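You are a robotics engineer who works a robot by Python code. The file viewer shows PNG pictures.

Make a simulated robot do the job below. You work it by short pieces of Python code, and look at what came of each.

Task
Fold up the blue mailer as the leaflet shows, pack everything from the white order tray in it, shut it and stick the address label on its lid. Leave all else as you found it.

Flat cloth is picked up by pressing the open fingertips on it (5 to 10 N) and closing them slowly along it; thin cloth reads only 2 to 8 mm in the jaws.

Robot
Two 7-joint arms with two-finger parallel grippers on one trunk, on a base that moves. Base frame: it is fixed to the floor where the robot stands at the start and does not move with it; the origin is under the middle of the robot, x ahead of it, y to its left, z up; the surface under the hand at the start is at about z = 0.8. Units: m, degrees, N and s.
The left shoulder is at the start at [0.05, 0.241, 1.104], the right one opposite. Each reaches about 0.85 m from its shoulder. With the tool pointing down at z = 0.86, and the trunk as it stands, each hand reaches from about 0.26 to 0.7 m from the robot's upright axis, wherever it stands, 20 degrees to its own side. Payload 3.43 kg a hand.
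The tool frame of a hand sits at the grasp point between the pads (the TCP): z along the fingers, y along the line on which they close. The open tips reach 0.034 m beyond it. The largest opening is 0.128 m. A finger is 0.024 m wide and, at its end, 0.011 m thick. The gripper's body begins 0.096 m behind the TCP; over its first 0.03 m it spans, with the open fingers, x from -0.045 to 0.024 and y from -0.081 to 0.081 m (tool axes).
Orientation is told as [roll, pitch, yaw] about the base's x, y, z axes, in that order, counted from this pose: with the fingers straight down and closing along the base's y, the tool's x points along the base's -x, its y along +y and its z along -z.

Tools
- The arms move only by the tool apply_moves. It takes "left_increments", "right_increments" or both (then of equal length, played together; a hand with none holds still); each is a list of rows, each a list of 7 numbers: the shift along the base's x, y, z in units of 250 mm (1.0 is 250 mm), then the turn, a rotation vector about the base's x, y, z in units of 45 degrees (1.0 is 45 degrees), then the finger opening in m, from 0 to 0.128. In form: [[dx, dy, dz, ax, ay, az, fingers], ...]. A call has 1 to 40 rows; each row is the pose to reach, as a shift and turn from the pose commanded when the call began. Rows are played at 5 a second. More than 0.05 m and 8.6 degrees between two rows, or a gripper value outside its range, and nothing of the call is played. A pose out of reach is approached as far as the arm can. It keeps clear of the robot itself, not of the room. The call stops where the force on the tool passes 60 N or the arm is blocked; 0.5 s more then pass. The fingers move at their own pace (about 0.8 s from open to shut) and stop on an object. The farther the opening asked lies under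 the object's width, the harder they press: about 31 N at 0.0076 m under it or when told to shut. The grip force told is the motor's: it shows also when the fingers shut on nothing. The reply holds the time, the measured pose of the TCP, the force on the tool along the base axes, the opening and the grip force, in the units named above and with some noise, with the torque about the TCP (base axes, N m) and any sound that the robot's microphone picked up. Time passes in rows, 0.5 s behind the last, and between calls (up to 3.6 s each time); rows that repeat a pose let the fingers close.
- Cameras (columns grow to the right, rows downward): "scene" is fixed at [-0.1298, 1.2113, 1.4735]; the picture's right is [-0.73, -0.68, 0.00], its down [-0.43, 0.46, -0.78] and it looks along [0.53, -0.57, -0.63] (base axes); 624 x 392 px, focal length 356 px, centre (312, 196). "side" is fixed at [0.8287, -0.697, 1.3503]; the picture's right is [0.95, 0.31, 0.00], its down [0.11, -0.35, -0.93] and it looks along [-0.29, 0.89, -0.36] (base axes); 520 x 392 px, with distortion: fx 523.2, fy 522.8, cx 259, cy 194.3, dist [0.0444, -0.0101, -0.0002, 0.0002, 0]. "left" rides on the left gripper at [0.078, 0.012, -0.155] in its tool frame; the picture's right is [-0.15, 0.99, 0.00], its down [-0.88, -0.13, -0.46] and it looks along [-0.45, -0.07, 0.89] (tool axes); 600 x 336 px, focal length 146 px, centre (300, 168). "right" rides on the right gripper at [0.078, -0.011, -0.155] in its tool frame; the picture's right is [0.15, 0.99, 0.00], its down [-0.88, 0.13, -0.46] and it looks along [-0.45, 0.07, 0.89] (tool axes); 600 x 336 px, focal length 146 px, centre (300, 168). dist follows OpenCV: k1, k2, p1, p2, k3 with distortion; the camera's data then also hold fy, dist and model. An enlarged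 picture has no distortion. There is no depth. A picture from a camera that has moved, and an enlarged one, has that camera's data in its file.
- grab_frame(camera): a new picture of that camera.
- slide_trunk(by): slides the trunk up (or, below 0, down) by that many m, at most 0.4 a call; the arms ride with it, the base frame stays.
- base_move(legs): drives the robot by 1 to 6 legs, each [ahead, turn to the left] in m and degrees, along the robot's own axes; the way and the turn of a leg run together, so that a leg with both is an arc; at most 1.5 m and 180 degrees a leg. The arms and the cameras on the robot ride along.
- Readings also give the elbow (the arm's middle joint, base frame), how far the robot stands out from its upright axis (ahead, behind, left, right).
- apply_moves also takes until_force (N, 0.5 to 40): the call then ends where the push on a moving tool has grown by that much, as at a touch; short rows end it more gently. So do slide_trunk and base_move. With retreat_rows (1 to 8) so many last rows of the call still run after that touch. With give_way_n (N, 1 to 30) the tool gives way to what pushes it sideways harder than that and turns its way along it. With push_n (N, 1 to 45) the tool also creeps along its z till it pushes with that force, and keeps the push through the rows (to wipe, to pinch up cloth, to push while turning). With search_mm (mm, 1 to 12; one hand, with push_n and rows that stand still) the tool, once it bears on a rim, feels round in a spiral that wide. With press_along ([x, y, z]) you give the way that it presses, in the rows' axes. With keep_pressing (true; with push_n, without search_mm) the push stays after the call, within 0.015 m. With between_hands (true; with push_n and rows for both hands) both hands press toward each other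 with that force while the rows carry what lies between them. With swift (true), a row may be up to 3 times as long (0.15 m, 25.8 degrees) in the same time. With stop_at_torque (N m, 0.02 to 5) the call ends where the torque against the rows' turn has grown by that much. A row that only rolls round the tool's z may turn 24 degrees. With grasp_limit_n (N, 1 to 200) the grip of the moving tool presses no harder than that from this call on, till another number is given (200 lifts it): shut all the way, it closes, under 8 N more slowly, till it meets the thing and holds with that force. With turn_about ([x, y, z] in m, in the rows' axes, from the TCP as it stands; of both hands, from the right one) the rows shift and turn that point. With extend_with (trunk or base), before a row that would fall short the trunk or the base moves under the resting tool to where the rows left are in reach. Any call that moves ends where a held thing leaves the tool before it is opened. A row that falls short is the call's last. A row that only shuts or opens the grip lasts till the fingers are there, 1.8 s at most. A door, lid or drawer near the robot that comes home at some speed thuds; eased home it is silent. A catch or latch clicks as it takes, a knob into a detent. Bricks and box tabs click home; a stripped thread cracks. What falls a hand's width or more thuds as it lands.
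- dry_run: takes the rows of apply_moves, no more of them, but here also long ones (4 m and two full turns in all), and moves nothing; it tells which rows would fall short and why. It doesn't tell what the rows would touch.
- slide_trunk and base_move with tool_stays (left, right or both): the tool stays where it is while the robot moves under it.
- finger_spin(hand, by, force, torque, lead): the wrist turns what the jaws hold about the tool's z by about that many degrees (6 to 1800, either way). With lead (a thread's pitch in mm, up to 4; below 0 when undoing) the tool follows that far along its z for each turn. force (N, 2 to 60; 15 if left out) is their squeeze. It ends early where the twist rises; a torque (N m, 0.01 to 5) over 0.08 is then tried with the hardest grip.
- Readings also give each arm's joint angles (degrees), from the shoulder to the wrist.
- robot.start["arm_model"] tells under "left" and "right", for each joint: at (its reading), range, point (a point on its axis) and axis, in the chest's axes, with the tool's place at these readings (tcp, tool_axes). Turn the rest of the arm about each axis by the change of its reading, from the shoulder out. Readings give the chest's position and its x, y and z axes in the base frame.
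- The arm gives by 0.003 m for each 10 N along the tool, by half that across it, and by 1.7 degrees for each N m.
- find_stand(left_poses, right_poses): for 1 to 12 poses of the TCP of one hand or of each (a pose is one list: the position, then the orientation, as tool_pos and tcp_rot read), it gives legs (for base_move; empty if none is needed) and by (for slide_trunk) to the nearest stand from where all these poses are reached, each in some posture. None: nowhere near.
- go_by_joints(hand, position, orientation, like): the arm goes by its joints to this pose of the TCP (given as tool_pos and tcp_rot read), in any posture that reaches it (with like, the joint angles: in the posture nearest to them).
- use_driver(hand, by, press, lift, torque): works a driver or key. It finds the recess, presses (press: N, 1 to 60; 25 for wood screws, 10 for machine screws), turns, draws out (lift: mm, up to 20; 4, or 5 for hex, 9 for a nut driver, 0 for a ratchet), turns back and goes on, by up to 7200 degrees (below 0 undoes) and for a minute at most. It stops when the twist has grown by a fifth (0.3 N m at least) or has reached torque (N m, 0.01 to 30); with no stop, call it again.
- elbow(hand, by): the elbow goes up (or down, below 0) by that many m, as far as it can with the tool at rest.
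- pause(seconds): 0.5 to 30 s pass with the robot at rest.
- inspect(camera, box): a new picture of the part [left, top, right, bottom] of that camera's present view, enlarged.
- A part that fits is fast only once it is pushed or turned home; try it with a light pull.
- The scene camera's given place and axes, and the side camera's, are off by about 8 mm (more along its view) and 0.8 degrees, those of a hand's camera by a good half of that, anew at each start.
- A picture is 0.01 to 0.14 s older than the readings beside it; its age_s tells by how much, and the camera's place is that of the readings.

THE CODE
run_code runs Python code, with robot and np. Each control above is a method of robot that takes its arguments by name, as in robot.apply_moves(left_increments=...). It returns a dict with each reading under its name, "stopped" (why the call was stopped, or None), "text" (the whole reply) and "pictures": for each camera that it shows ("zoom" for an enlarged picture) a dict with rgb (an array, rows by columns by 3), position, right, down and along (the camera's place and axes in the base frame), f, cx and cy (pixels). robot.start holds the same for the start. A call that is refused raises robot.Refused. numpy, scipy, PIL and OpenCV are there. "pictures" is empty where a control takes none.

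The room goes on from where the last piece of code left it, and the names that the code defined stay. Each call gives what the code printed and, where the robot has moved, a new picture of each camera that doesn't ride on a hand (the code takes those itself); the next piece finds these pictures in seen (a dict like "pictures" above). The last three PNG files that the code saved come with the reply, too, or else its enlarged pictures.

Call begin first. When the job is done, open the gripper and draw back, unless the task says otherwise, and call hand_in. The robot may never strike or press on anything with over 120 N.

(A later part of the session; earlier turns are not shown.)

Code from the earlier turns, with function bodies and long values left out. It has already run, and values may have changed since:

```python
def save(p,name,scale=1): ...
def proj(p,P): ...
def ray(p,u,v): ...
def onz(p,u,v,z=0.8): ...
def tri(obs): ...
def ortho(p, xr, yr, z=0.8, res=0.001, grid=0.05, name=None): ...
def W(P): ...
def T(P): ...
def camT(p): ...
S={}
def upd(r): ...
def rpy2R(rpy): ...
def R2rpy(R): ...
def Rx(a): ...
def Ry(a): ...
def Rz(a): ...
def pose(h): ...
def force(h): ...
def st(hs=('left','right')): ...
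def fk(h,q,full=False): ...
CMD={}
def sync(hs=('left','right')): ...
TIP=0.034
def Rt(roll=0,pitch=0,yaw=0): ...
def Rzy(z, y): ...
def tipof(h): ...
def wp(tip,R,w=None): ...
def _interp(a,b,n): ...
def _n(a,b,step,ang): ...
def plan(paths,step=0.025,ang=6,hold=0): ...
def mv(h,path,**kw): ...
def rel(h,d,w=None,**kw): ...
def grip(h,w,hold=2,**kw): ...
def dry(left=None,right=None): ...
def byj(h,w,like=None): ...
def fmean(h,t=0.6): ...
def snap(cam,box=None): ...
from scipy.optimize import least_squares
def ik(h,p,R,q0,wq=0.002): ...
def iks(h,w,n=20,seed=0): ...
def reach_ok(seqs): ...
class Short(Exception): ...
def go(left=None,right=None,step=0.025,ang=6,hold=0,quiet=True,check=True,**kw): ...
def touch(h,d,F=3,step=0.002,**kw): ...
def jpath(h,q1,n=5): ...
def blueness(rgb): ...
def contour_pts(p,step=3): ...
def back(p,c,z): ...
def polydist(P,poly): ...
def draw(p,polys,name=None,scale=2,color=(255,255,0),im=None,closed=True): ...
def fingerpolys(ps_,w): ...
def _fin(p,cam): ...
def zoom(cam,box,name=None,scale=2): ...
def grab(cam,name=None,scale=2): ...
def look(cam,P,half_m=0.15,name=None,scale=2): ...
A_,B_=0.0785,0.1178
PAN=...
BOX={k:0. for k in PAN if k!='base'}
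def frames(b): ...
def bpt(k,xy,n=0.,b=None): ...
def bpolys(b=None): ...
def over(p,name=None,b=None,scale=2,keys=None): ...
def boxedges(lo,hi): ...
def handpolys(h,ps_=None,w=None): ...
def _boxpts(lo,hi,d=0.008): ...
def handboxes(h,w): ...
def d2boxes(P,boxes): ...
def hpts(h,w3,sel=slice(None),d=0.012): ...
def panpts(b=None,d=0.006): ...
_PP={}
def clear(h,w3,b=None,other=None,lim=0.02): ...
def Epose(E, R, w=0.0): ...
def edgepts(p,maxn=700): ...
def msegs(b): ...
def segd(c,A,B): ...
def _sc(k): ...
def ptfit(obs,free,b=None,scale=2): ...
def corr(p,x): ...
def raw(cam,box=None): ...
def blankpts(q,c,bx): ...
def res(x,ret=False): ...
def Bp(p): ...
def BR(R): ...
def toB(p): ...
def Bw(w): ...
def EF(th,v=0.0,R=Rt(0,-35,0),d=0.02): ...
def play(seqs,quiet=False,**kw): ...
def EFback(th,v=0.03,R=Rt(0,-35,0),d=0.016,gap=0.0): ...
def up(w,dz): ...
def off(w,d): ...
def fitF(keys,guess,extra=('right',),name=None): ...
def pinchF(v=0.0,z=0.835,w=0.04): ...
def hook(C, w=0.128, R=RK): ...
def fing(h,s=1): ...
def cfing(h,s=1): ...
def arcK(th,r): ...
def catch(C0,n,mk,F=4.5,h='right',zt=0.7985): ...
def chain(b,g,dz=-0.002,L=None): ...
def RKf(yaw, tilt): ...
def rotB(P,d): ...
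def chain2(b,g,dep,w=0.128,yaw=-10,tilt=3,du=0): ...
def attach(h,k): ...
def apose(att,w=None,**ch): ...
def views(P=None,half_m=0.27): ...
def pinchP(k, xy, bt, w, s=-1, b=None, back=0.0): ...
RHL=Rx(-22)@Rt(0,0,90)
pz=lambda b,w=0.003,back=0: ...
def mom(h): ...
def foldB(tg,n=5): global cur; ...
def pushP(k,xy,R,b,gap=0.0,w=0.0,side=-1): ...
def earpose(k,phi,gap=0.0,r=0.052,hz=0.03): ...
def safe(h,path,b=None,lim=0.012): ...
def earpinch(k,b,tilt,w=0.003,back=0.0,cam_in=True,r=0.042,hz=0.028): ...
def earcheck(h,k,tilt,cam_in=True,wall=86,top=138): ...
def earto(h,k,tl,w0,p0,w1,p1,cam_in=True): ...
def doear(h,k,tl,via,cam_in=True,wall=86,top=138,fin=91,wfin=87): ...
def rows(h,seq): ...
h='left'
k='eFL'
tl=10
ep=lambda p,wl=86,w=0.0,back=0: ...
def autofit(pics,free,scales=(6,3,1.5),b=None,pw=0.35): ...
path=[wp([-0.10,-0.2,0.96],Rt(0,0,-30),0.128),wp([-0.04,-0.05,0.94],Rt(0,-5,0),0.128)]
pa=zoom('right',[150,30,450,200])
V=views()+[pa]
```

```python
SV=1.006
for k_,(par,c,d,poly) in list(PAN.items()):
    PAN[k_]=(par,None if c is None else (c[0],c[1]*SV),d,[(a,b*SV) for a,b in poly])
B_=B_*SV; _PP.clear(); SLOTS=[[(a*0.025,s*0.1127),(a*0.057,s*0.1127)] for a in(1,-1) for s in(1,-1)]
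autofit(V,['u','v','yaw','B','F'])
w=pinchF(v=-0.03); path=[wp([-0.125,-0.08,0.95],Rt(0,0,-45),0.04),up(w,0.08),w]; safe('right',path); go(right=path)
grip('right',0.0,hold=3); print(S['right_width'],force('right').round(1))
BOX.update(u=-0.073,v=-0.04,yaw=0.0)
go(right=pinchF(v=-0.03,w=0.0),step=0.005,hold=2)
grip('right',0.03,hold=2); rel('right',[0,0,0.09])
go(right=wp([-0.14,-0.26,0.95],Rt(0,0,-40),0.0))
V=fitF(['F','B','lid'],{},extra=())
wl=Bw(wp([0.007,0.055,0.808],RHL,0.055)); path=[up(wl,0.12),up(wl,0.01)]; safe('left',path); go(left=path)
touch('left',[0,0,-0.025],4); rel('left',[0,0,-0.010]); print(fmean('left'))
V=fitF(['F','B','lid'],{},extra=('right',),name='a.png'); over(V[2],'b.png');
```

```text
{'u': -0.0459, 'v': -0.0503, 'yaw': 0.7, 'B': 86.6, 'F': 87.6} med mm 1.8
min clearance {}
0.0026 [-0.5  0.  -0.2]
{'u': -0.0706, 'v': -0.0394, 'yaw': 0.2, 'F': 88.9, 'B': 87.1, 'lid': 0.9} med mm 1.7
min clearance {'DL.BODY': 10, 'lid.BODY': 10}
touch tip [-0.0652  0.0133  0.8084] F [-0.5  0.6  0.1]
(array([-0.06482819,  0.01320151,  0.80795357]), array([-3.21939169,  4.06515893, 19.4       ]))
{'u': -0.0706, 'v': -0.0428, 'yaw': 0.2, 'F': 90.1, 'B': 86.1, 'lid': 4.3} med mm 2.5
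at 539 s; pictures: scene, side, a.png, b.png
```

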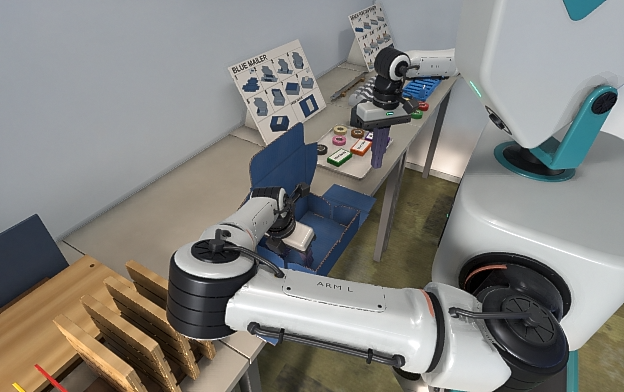

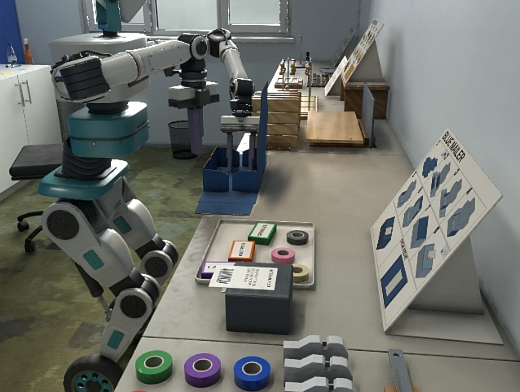

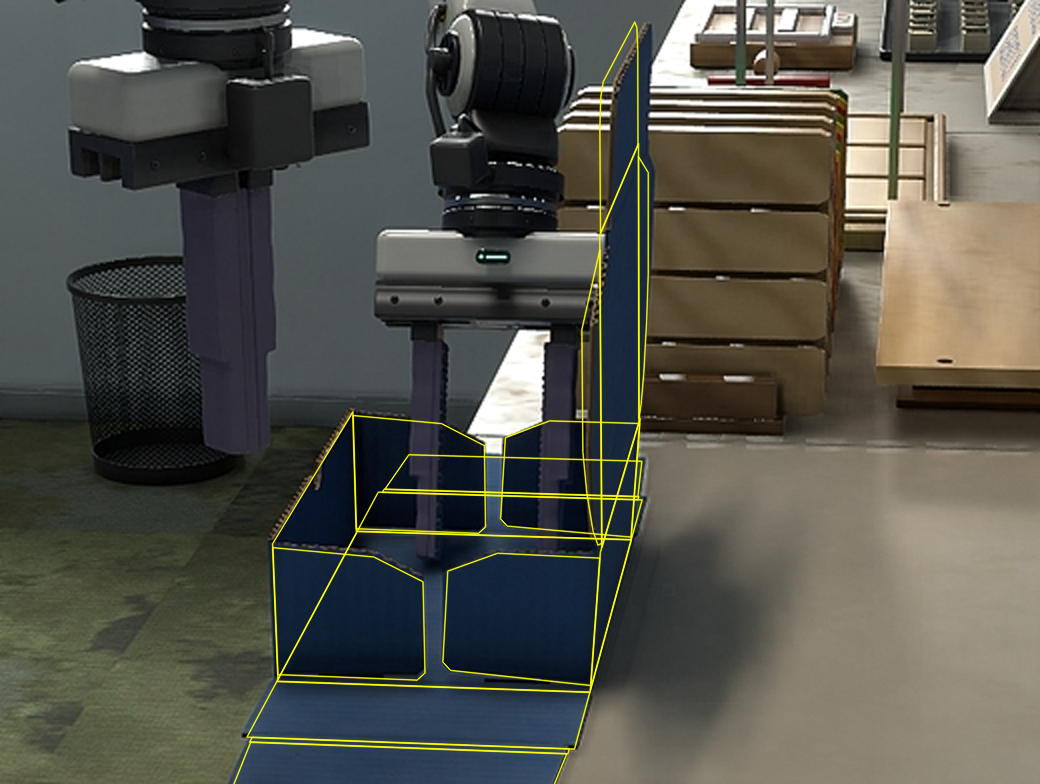

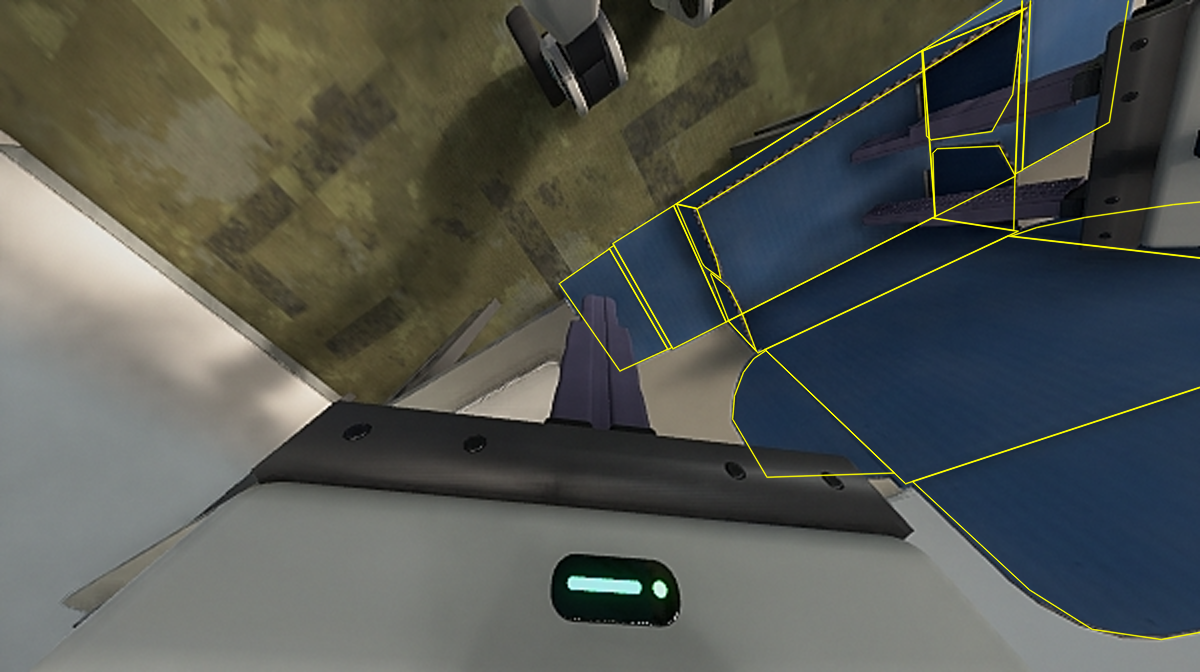

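```python
BOX.update(v=-0.0412,lid=1,B=87,F=89)
VT=0.267*SV
def sidepose(s,Sa,sg,io,u,tilt,w=0.0,d=0.02,gap=0.0,b=None,yaw=0):
    n='L' if s>0 else 'R'; bb=dict(b or BOX,**{'S'+n:Sa,'sp'+n:sg,'I'+n:io})
    R=BR(Rx(-s*tilt)@Rt(0,0,yaw)); Rk,t=frames(bb)['I'+n]; o=-Rk[:,2]
    yin=R[:,1]*np.sign(R[:,1]@BR(np.eye(3))@[0,-s,0])     # toward the box's middle
    ab=Sa+sg+io
    if R[:,2]@o>0:   # free edge rests on the finger's back
        E=Rk@np.array([u,s*(VT+0.002),-0.0015])+t+d*R[:,2]+gap*(-yin); tip=E-yin*(w/2+0.011)
    else:
        C=Rk@np.array([u,s*(VT-d),0])+t+o*(0.0015+gap)
        tip=C-yin*(w/2+(0.011 if yin@o<0 else 0.0))
    return wp(tip,R,w),bb
s=-1;h='right'
ph1=[sidepose(s,Sa,min(9,Sa*0.25),min(8,Sa*0.22),-0.061+0.05*np.clip((Sa-25)/55,0,1),35-15*np.clip((Sa-55)/35,0,1)) for Sa in range(0,91,5)]
for w,bb in ph1[::3]: print(round(bb['SR']),toB(w[0]+TIP*w[1][:,2]).round(3),clear(h,w,bb,lim=0.015))
w0=sidepose(s,0,0,0,-0.061,35,gap=0.006)[0]
pre=[off(w0,[-0.03,-0.02,0.09]),off(w0,[-0.03,-0.01,-0.003]),off(w0,[0,0,-0.003])]
safe(h,pre); dry(right=pre+[w for w,_ in ph1]);
```

```text
0 [-0.061 -0.268  0.777] {'table': 4, 'IR.f': 2}
15 [-0.061 -0.261  0.826] {'IR.f': 2}
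30 [-0.056 -0.238  0.869] {'IR.f': 2}
45 [-0.043 -0.208  0.896] {'IR.f': 2}
60 [-0.029 -0.18   0.914] {'IR.f': 2}
75 [-0.016 -0.148  0.924] {'IR.f': 2}
90 [-0.011 -0.115  0.926] {'IR.f': 2}
min clearance {'IR.f': 10, 'table': 4}
right hand would fall short: row 8, 9, 10, 11, 12, 13, 14 (row 8: joint 3, 7 at its end (1 is at the shoulder); short by 0.012 m and 1.0 degrees; another posture of the arm reaches the last pose; with extend_with the robot looks for a place from which the rows are in reach)
at 539 s; pictures: scene, side
```

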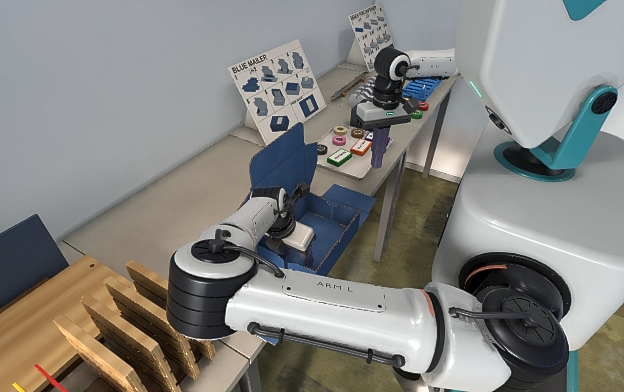

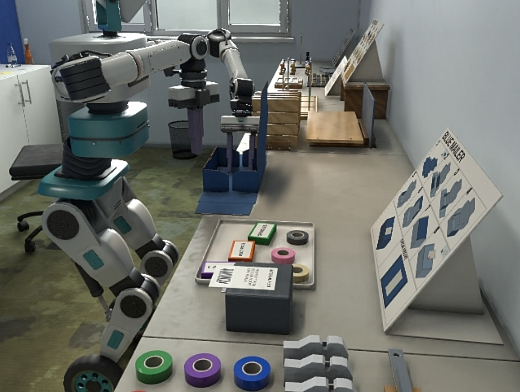

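```python
def sidepose(s,Sa,sg,io,u,tilt,w=0.0,d=0.02,gap=0.0,b=None,pitch=-8):
    n='L' if s>0 else 'R'; bb=dict(b or BOX,**{'S'+n:Sa,'sp'+n:sg,'I'+n:io})
    R=BR(Rx(-s*tilt)@Ry(pitch)@Rt(0,0,180)); Rk,t=frames(bb)['I'+n]; o=-Rk[:,2]
    yin=R[:,1]*np.sign(R[:,1]@BR(np.eye(3))@[0,-s,0])
    zz=BR(Rx(-s*tilt))@np.array([0,0,-1.])
    if zz@o>0:
        E=Rk@np.array([u,s*(VT+0.002),-0.0015])+t+d*zz+gap*(-yin); tip=E-yin*(w/2+0.011)
    else:
        C=Rk@np.array([u,s*(VT-d),0])+t+o*(0.0015+gap)
        tip=C-yin*(w/2+(0.011 if yin@o<0 else 0.0))
    return wp(tip,R,w),bb
ph1=[sidepose(s,Sa,min(9,Sa*0.25),min(8,Sa*0.22),-0.062+0.05*np.clip((Sa-25)/55,0,1),35-15*np.clip((Sa-55)/35,0,1)) for Sa in range(0,91,5)]
for w,bb in ph1[::3]: print(round(bb['SR']),clear(h,w,bb,lim=0.015))
w0=sidepose(s,0,0,0,-0.062,35,gap=0.006)[0]
pre=[wp([-0.17,-0.31,0.93],Rt(10,0,-110),0),off(w0,[-0.03,-0.02,0.11]),off(w0,[-0.03,-0.01,-0.003]),off(w0,[0,0,-0.003])]
safe(h,pre); r=dry(right=pre+[w for w,_ in ph1])
if r['text'].startswith('every'):
    go(right=pre[:3],step=0.018); go(right=pre[3],step=0.005); print(force(h).round(1))
    go(right=[w for w,_ in ph1[:10]],step=0.007); print(force(h).round(1),force('left').round(1))
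    V=fitF(['SR','spR','IR'],{k_:ph1[9][1][k_] for k_ in('SR','spR','IR')},name='a.png'); over(V[2],'b.png')
```

```text
0 {'table': 5, 'IR.f': 2}
15 {'IR.f': 2}
30 {'IR.f': 2}
45 {'IR.f': 2}
60 {'IR.f': 2}
75 {'IR.f': 2}
90 {'IR.f': 2}
min clearance {'table': 5, 'IR.f': 10}
every row is in reach
[ 0.2 -1.  -0.4]
[-1.5 -0.2 -1.8] [-2.1  4.1 19.6]
{'u': -0.0713, 'v': -0.0404, 'yaw': 0.6, 'SR': 42.8, 'spR': 10.6, 'IR': 9.8} med mm 2.8
at 553 s; pictures: scene, side, a.png, b.png
```

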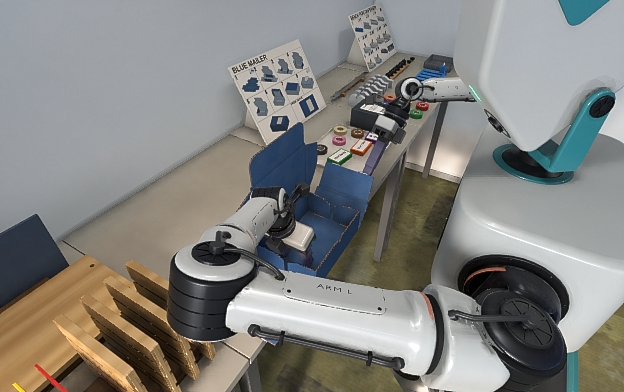

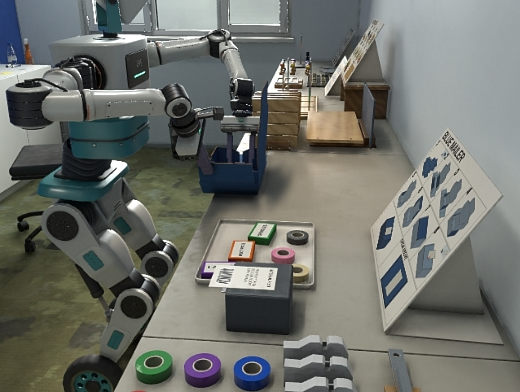

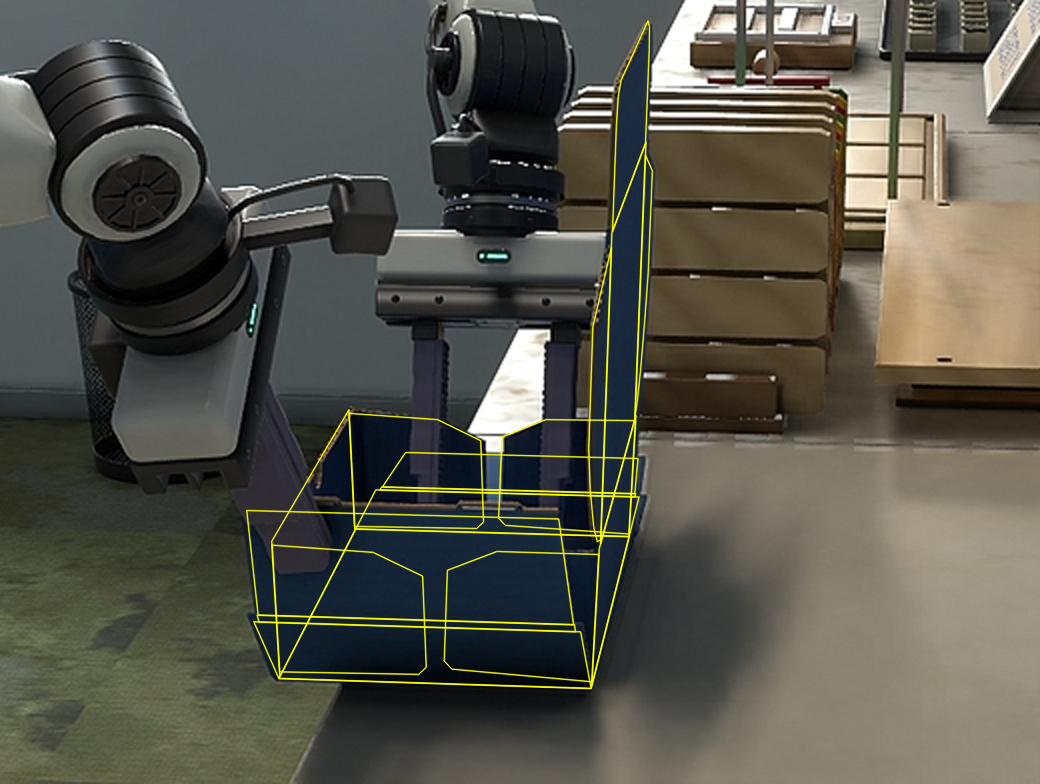

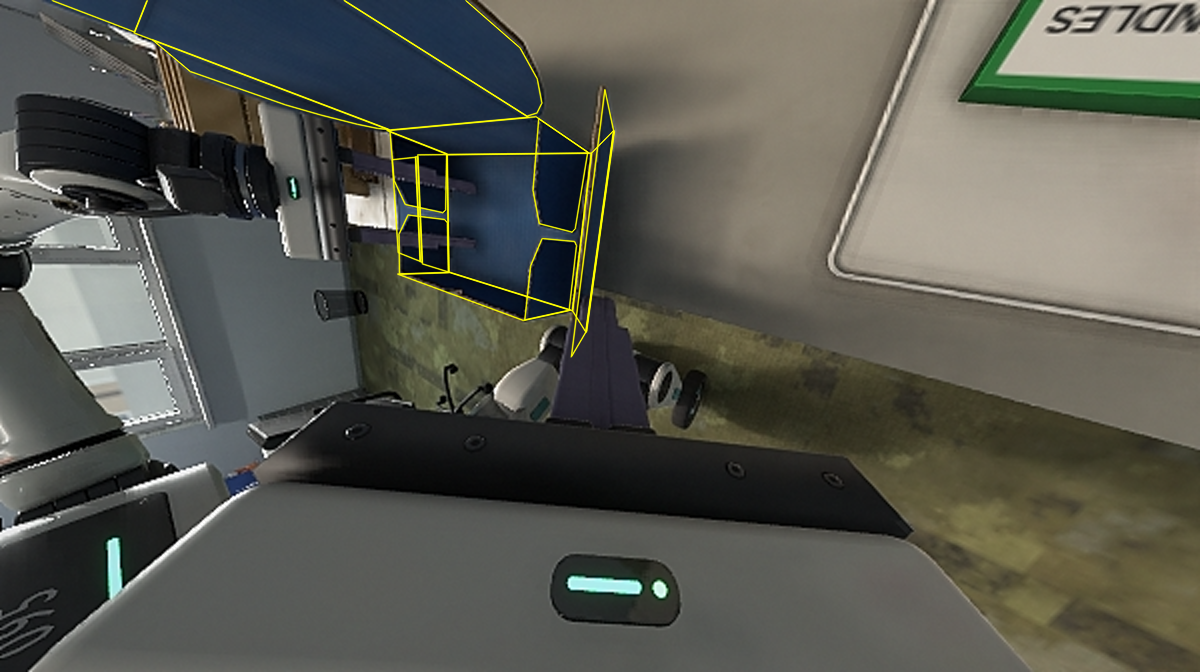

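```python
BOX.update(yaw=0.4)
def SP(*a,**k): return sidepose(s,*a,**k)[0]
go(right=[SP(Sa,9,8,-0.062+0.05*np.clip((Sa-25)/55,0,1),35-15*np.clip((Sa-55)/35,0,1)) for Sa in range(50,91,5)],step=0.007); print(force(h).round(1))
go(right=[SP(90,a/2,a/2,-0.012,20-10*(a-17)/33) for a in(25,33,41,50)],step=0.006); print(force(h).round(1),force('left').round(1))
V=fitF(['SR','spR','IR'],{'SR':88,'spR':28,'IR':24},name='a.png'); over(V[2],'b.png'); look('right',Bp([0,-0.11,0.87]),0.12,'c.png');
```

```text
[ 0.3 -1.2  1.4]
[-1.5 -2.4  0.5] [-2.3  3.5 18.1]
{'u': -0.0708, 'v': -0.0418, 'yaw': 0.7, 'SR': 90.6, 'spR': 24.8, 'IR': 20.5} med mm 2.4
at 559 s; pictures: scene, side, a.png, b.png, c.png
```

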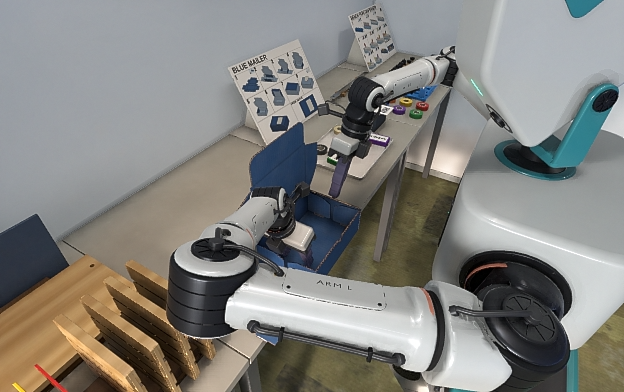

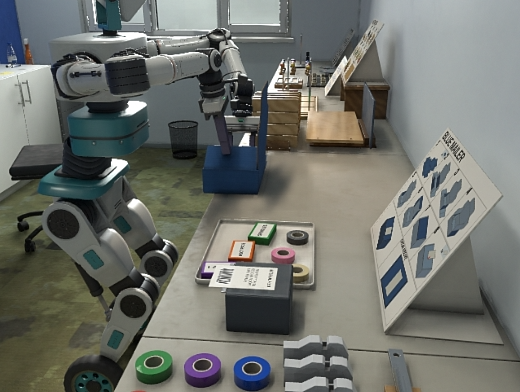

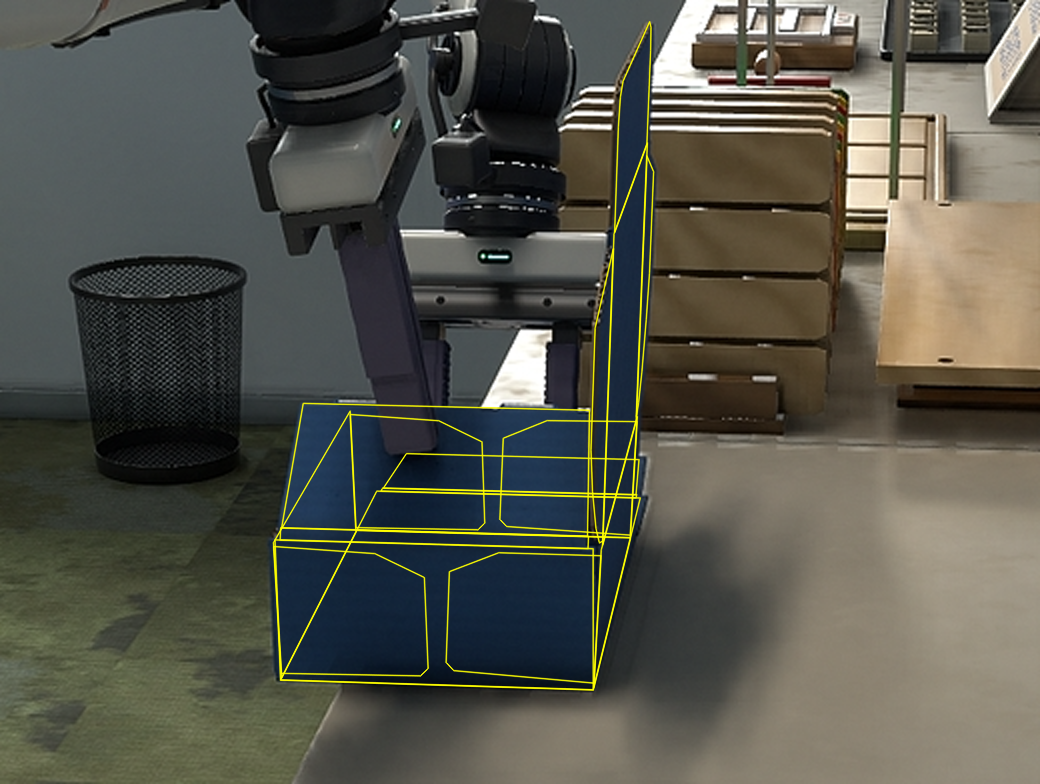

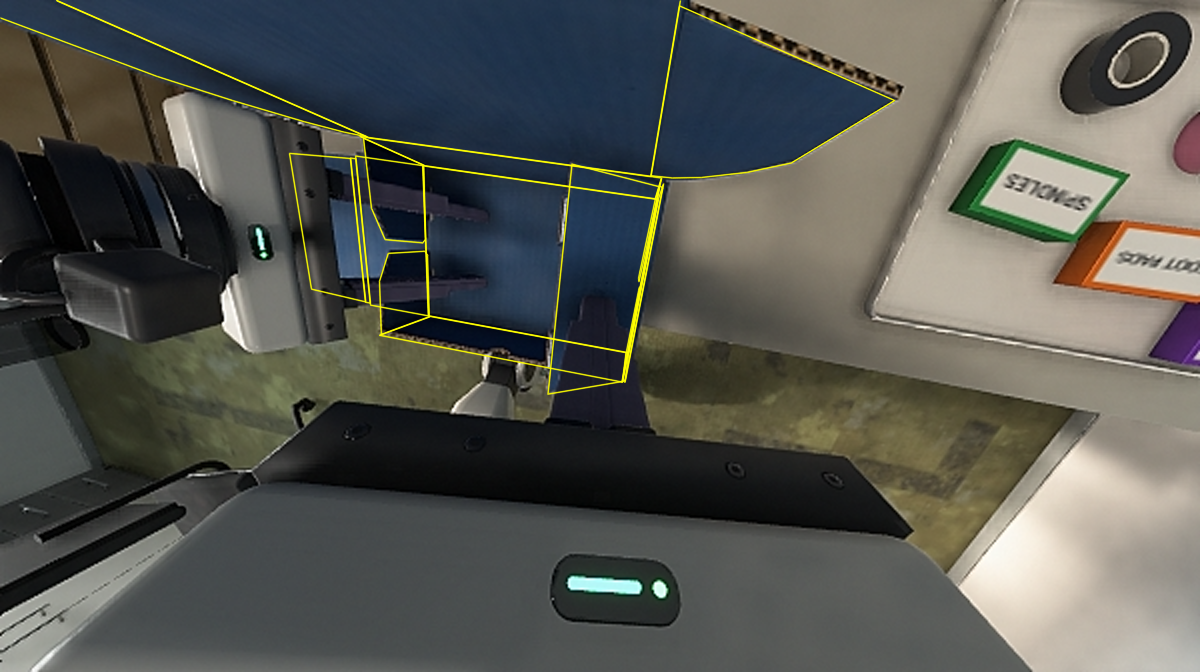

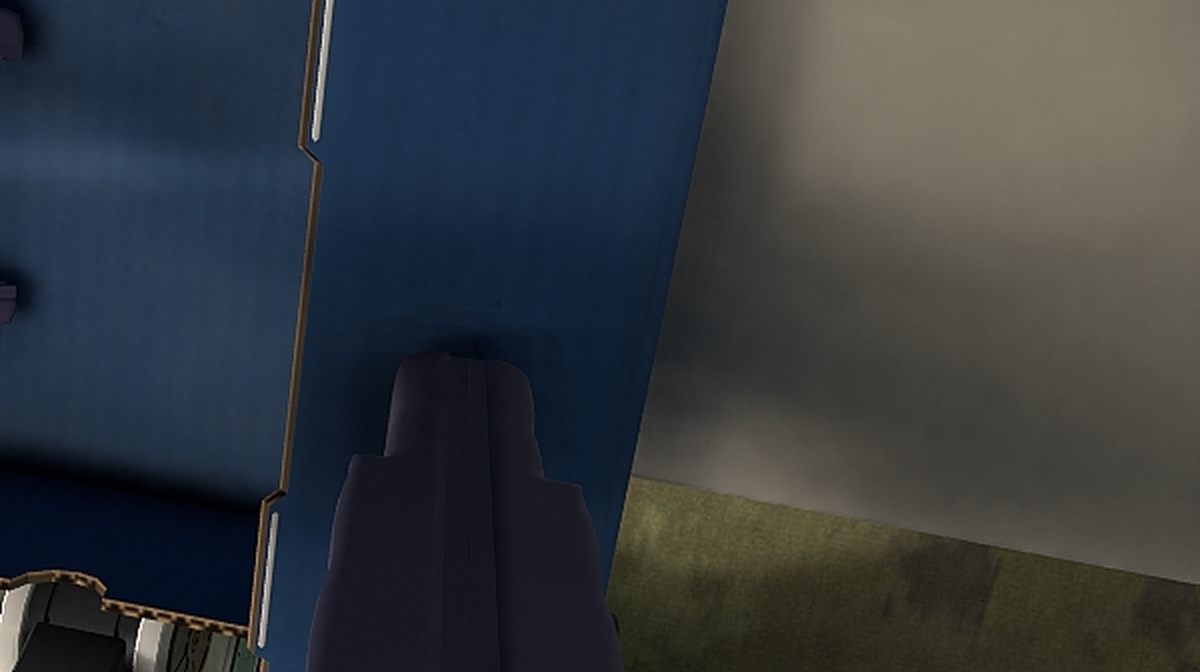

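```python
BOX.update(v=-0.0413,yaw=0.5)
for i,w_ in enumerate(np.linspace(0,0.084,8)[1:]):
    go(right=SP(90,25+(i+1)*0.7,25+(i+1)*0.7,-0.010,10-10*(i+1)/7,w=w_,d=0.019),step=0.003)
print(force(h).round(1))
def SP2(a,w,u=-0.008,d=0.018): return SP(90,a/2,a/2,u,0,w=w,d=d if a<90 else d+0.011)
ws=[SP2(a,0.084) for a in(66,72,78,84,89,96,102,108,114,120)]
print(clear(h,ws[-1],dict(BOX,SR=90,spR=60,IR=60)))
go(right=ws[:5],step=0.005); print(force(h).round(1))
V=fitF(['SR','spR','IR'],{'SR':90,'spR':46,'IR':43},name='a.png'); look('right',Bp([0,-0.09,0.87]),0.16,'b.png')
go(right=ws[5:],step=0.005); print(force(h).round(1))
V=fitF(['SR','spR','IR'],{'SR':90,'spR':62,'IR':58}); look('right',Bp([0,-0.09,0.87]),0.16,'c.png');
```

```text
[0.5 0.6 1.4]
{'IR.f': 2}
[-1.1  1.3  1.9]
{'u': -0.0703, 'v': -0.0425, 'yaw': 0.4, 'SR': 90.3, 'spR': 48.2, 'IR': 37.4} med mm 2.1
[0.6 0.3 2.1]
{'u': -0.0701, 'v': -0.0432, 'yaw': 0.4, 'SR': 90.0, 'spR': 69.5, 'IR': 46.4} med mm 2.5
at 569 s; pictures: scene, side, a.png, b.png, c.png
```

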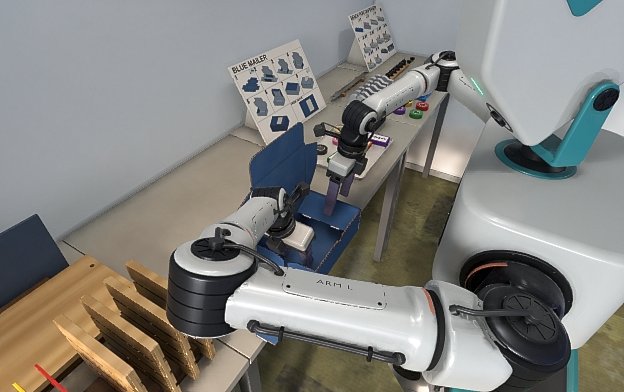

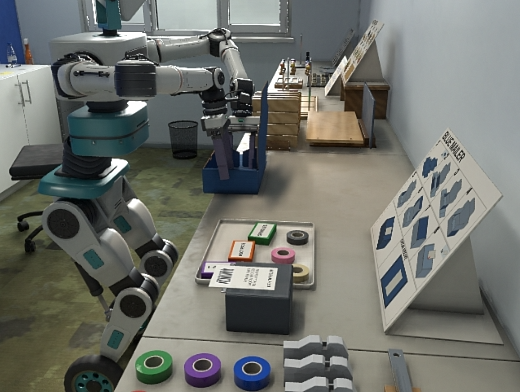

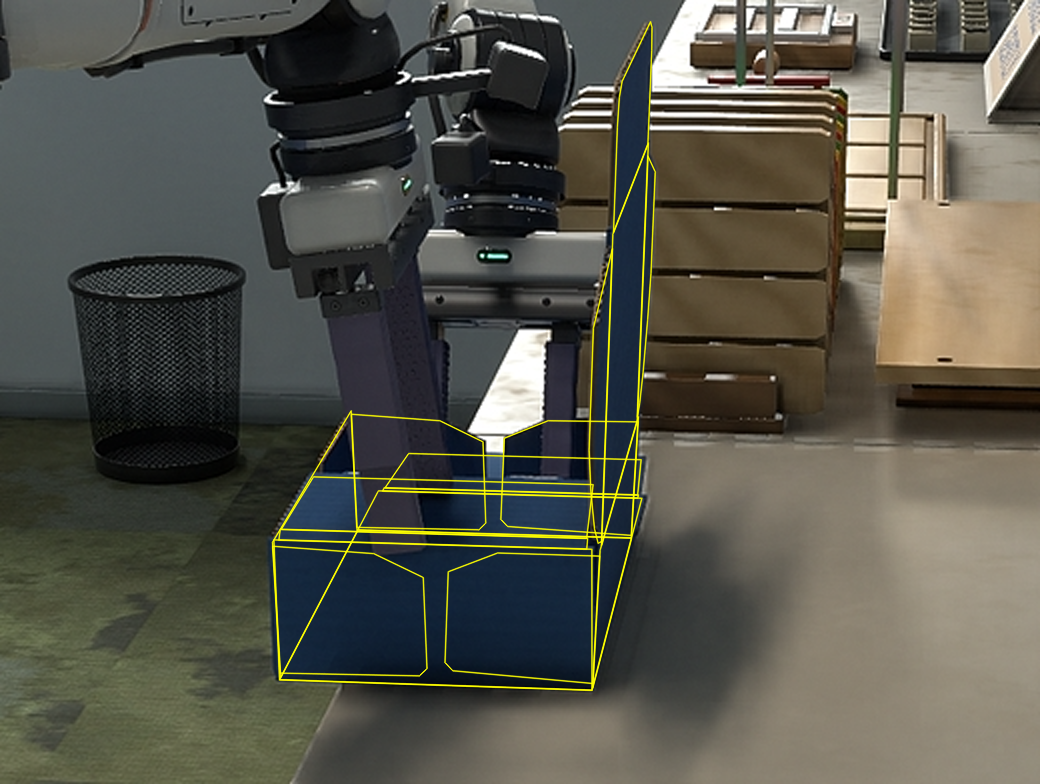

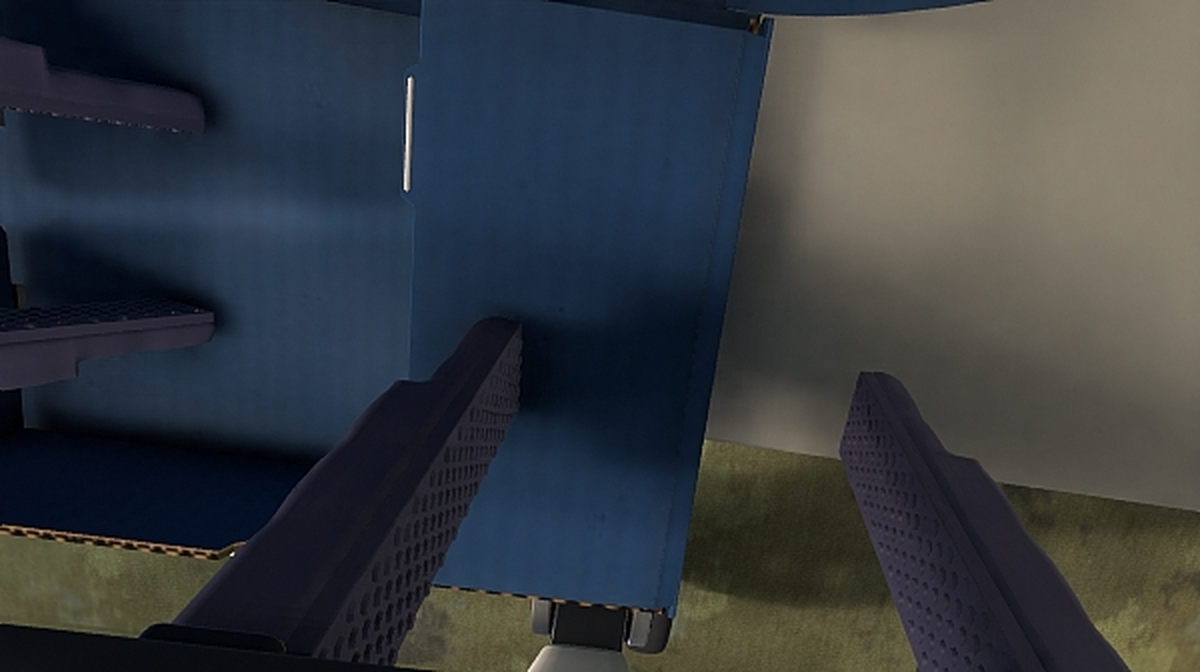

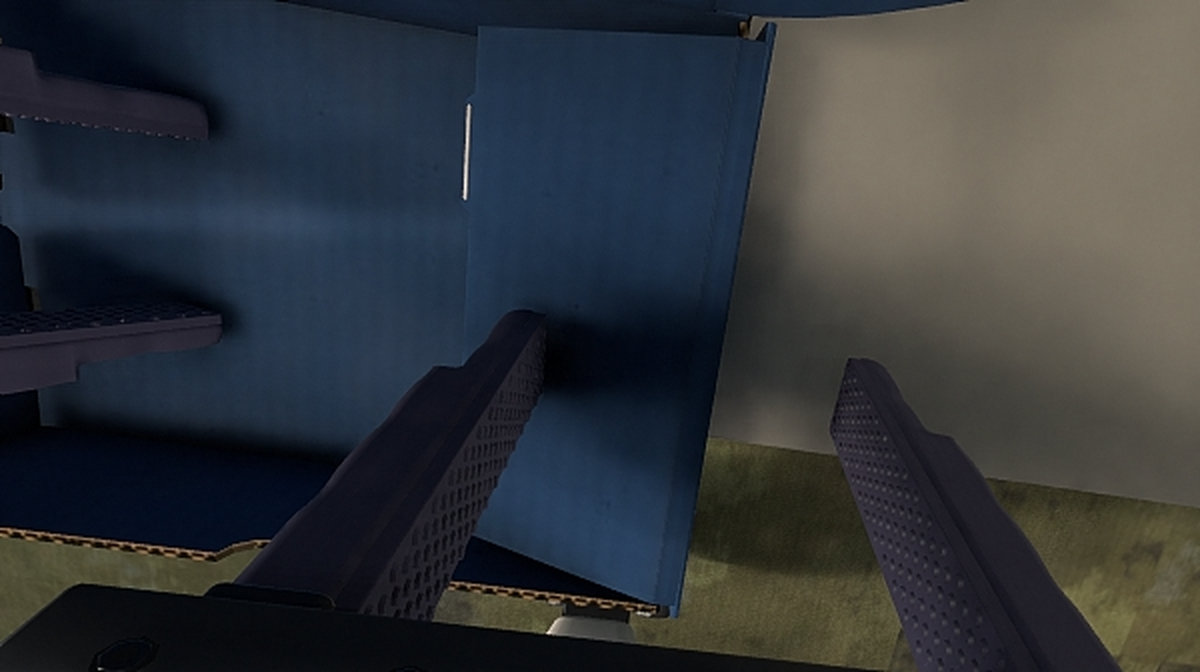

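```python
BOX.update(v=-0.042,yaw=0.45)
def wfor(a,gapo=0.001):
    w_=SP2(a,0.0); vin=toB(w_[0]+TIP*w_[1][:,2])[1]*s; return B_+0.0015+gapo-vin
print([round(wfor(a),4) for a in(120,130,140,150,160,170,180)])
for w_ in np.linspace(0.084,wfor(120,0.003),5)[1:]: go(right=SP2(120,w_),step=0.003)
for a in(131,141,150,158,166):
    r=go(right=SP2(a,wfor(a,0.0015)),step=0.003,hold=1); print(a,force(h).round(1),S['right_width'],S['right_finger_force'])
look('right',Bp([0,-0.10,0.85]),0.14,'a.png');
```

```text
[np.float64(0.0443), np.float64(0.0407), np.float64(0.0359), np.float64(0.0303), np.float64(0.024), np.float64(0.0172), np.float64(0.01)]
131 [-0.6 -0.2  3. ] 0.0411 0.1
141 [-0.3 -1.9  5.6] 0.0347 2.3
150 [-0.9 -0.9  6.1] 0.0312 3.0
158 [1.1 0.9 3.2] 0.0264 1.7
166 [0.6 1.7 4.4] 0.0214 3.4
at 578 s; pictures: scene, side, a.png
```

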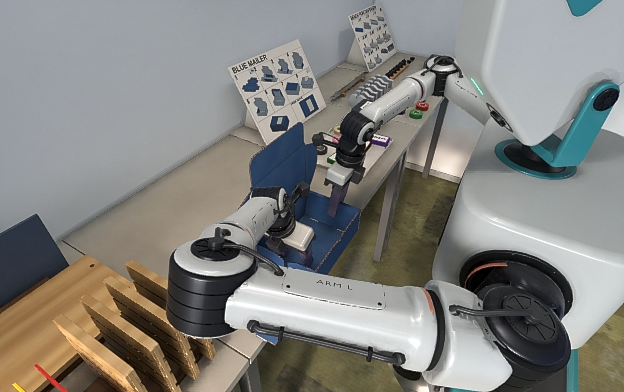

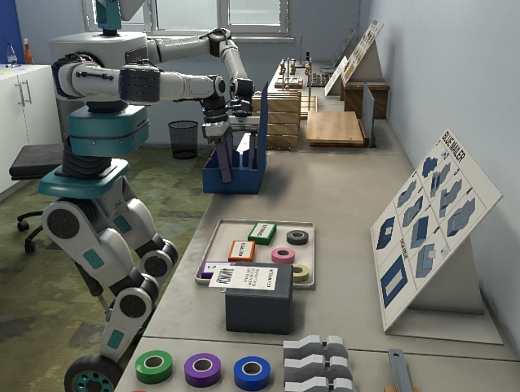

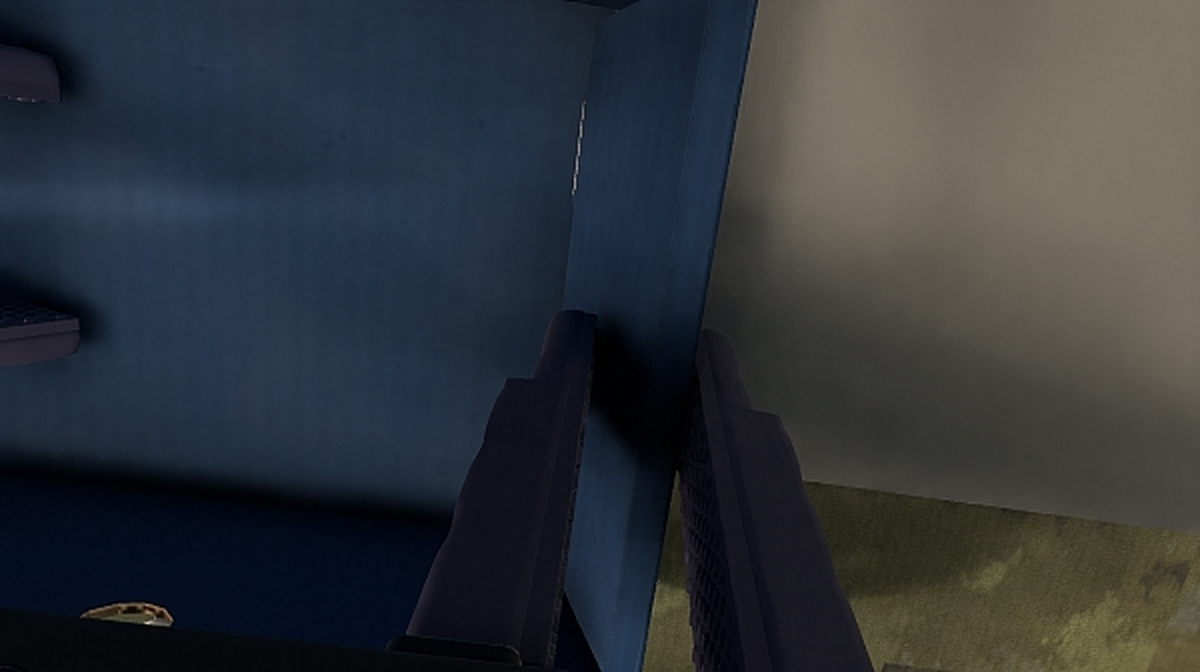

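```python
for a in(173,180):
    r=go(right=SP2(a,wfor(a,0.0)),step=0.002,hold=2); print(a,force(h).round(1),S['right_width'],S['right_finger_force'])
r=grip(h,0.003,hold=3); print(force(h).round(1),S['right_width'],S['right_finger_force'])
look('right',Bp([0,-0.10,0.85]),0.14,'a.png'); look('left',Bp([0,-0.11,0.82]),0.12,'b.png');
```

```text
173 [ 0.2 -1.7  7.8] 0.0196 19.1
180 [-0.9  3.1  9.1] 0.019 30.5
[ 0.2  2.7 10. ] 0.0189 30.4
at 581 s; pictures: scene, side, a.png, b.png
```

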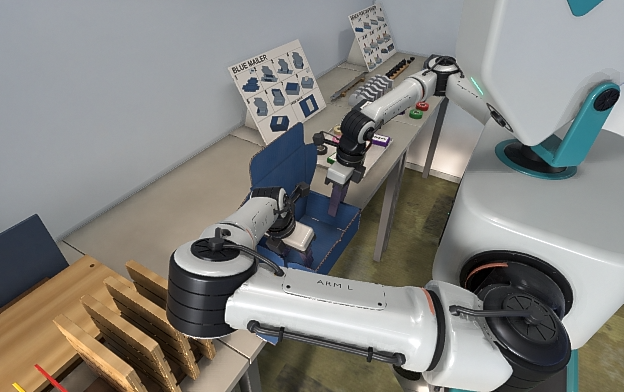

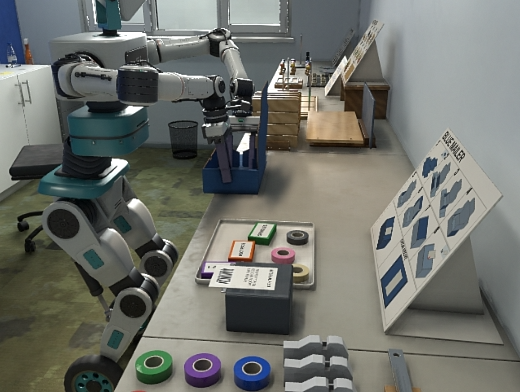

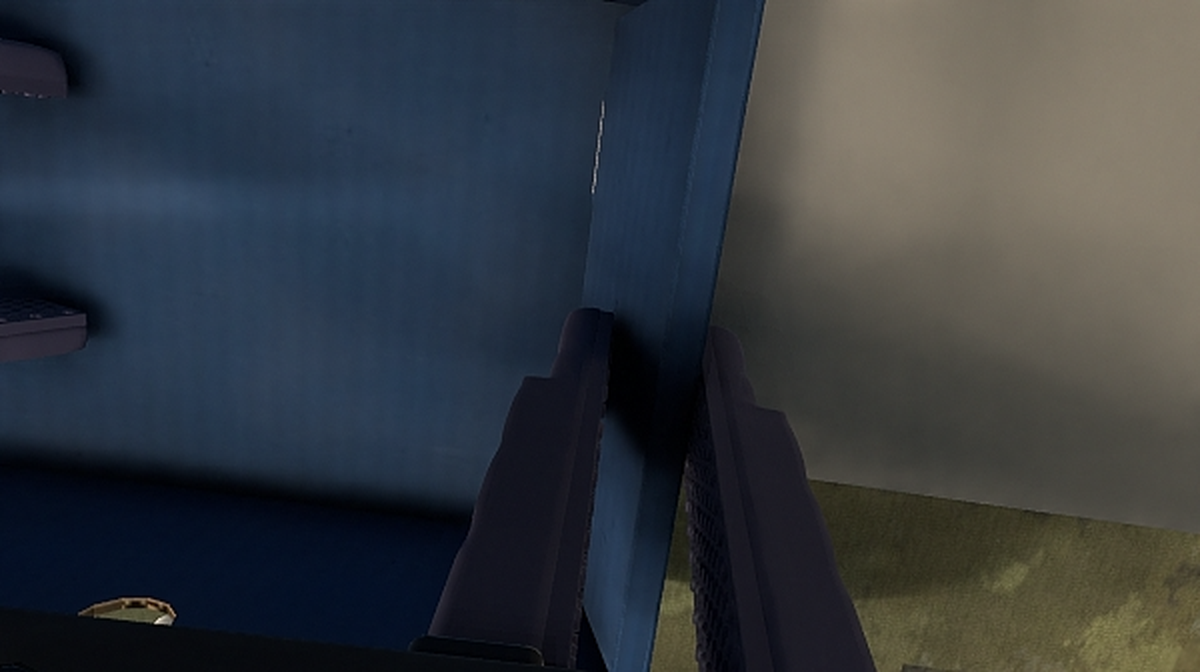

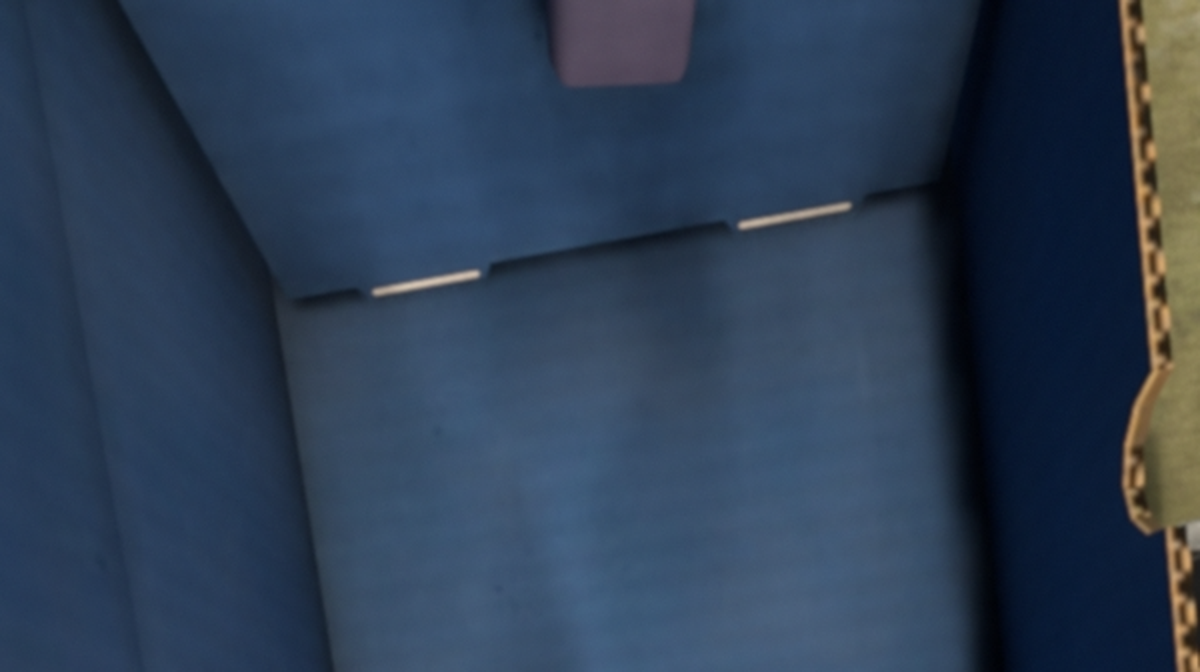

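```python
for i in range(3):
    rel(h,[0,0.0,0.0015],step=0.001); f=fmean(h)[1]; print(f.round(1),S['right_width'])
    if f[2]<0: break
def rollabout(h,P,R):
    p,Rr=CMD[h]; P=np.array(P); return (P+R@(p-P),R@Rr,None)
P=Bp([-0.008,-0.118,0.84])
for i in range(3):
    r=mv(h,rollabout(h,P,Rx(2.5)),step=0.002,ang=0.8,hold=2); print(force(h).round(1),mom(h),S['right_width'],S['right_finger_force'])
    if S['right_width']<0.012: break
look('right',Bp([0,-0.10,0.85]),0.14,'a.png'); look('left',Bp([0,-0.11,0.82]),0.12,'b.png');
```

```text
[-0.6  2.7  6.4] 0.0186
[1.5 4.6 2.4] 0.0186
[ 1.6  3.2 -1.5] 0.0185
[0.3 3.3 1.5] [ 0.11 -0.   -0.23] 0.0156 20.7
[ 1.7 -0.2  0.7] [0.1  0.05 0.02] 0.0125 31.1
[0. 0. 1.] [-0.57  0.07  0.  ] 0.0114 30.7
at 588 s; pictures: scene, side, a.png, b.png
```

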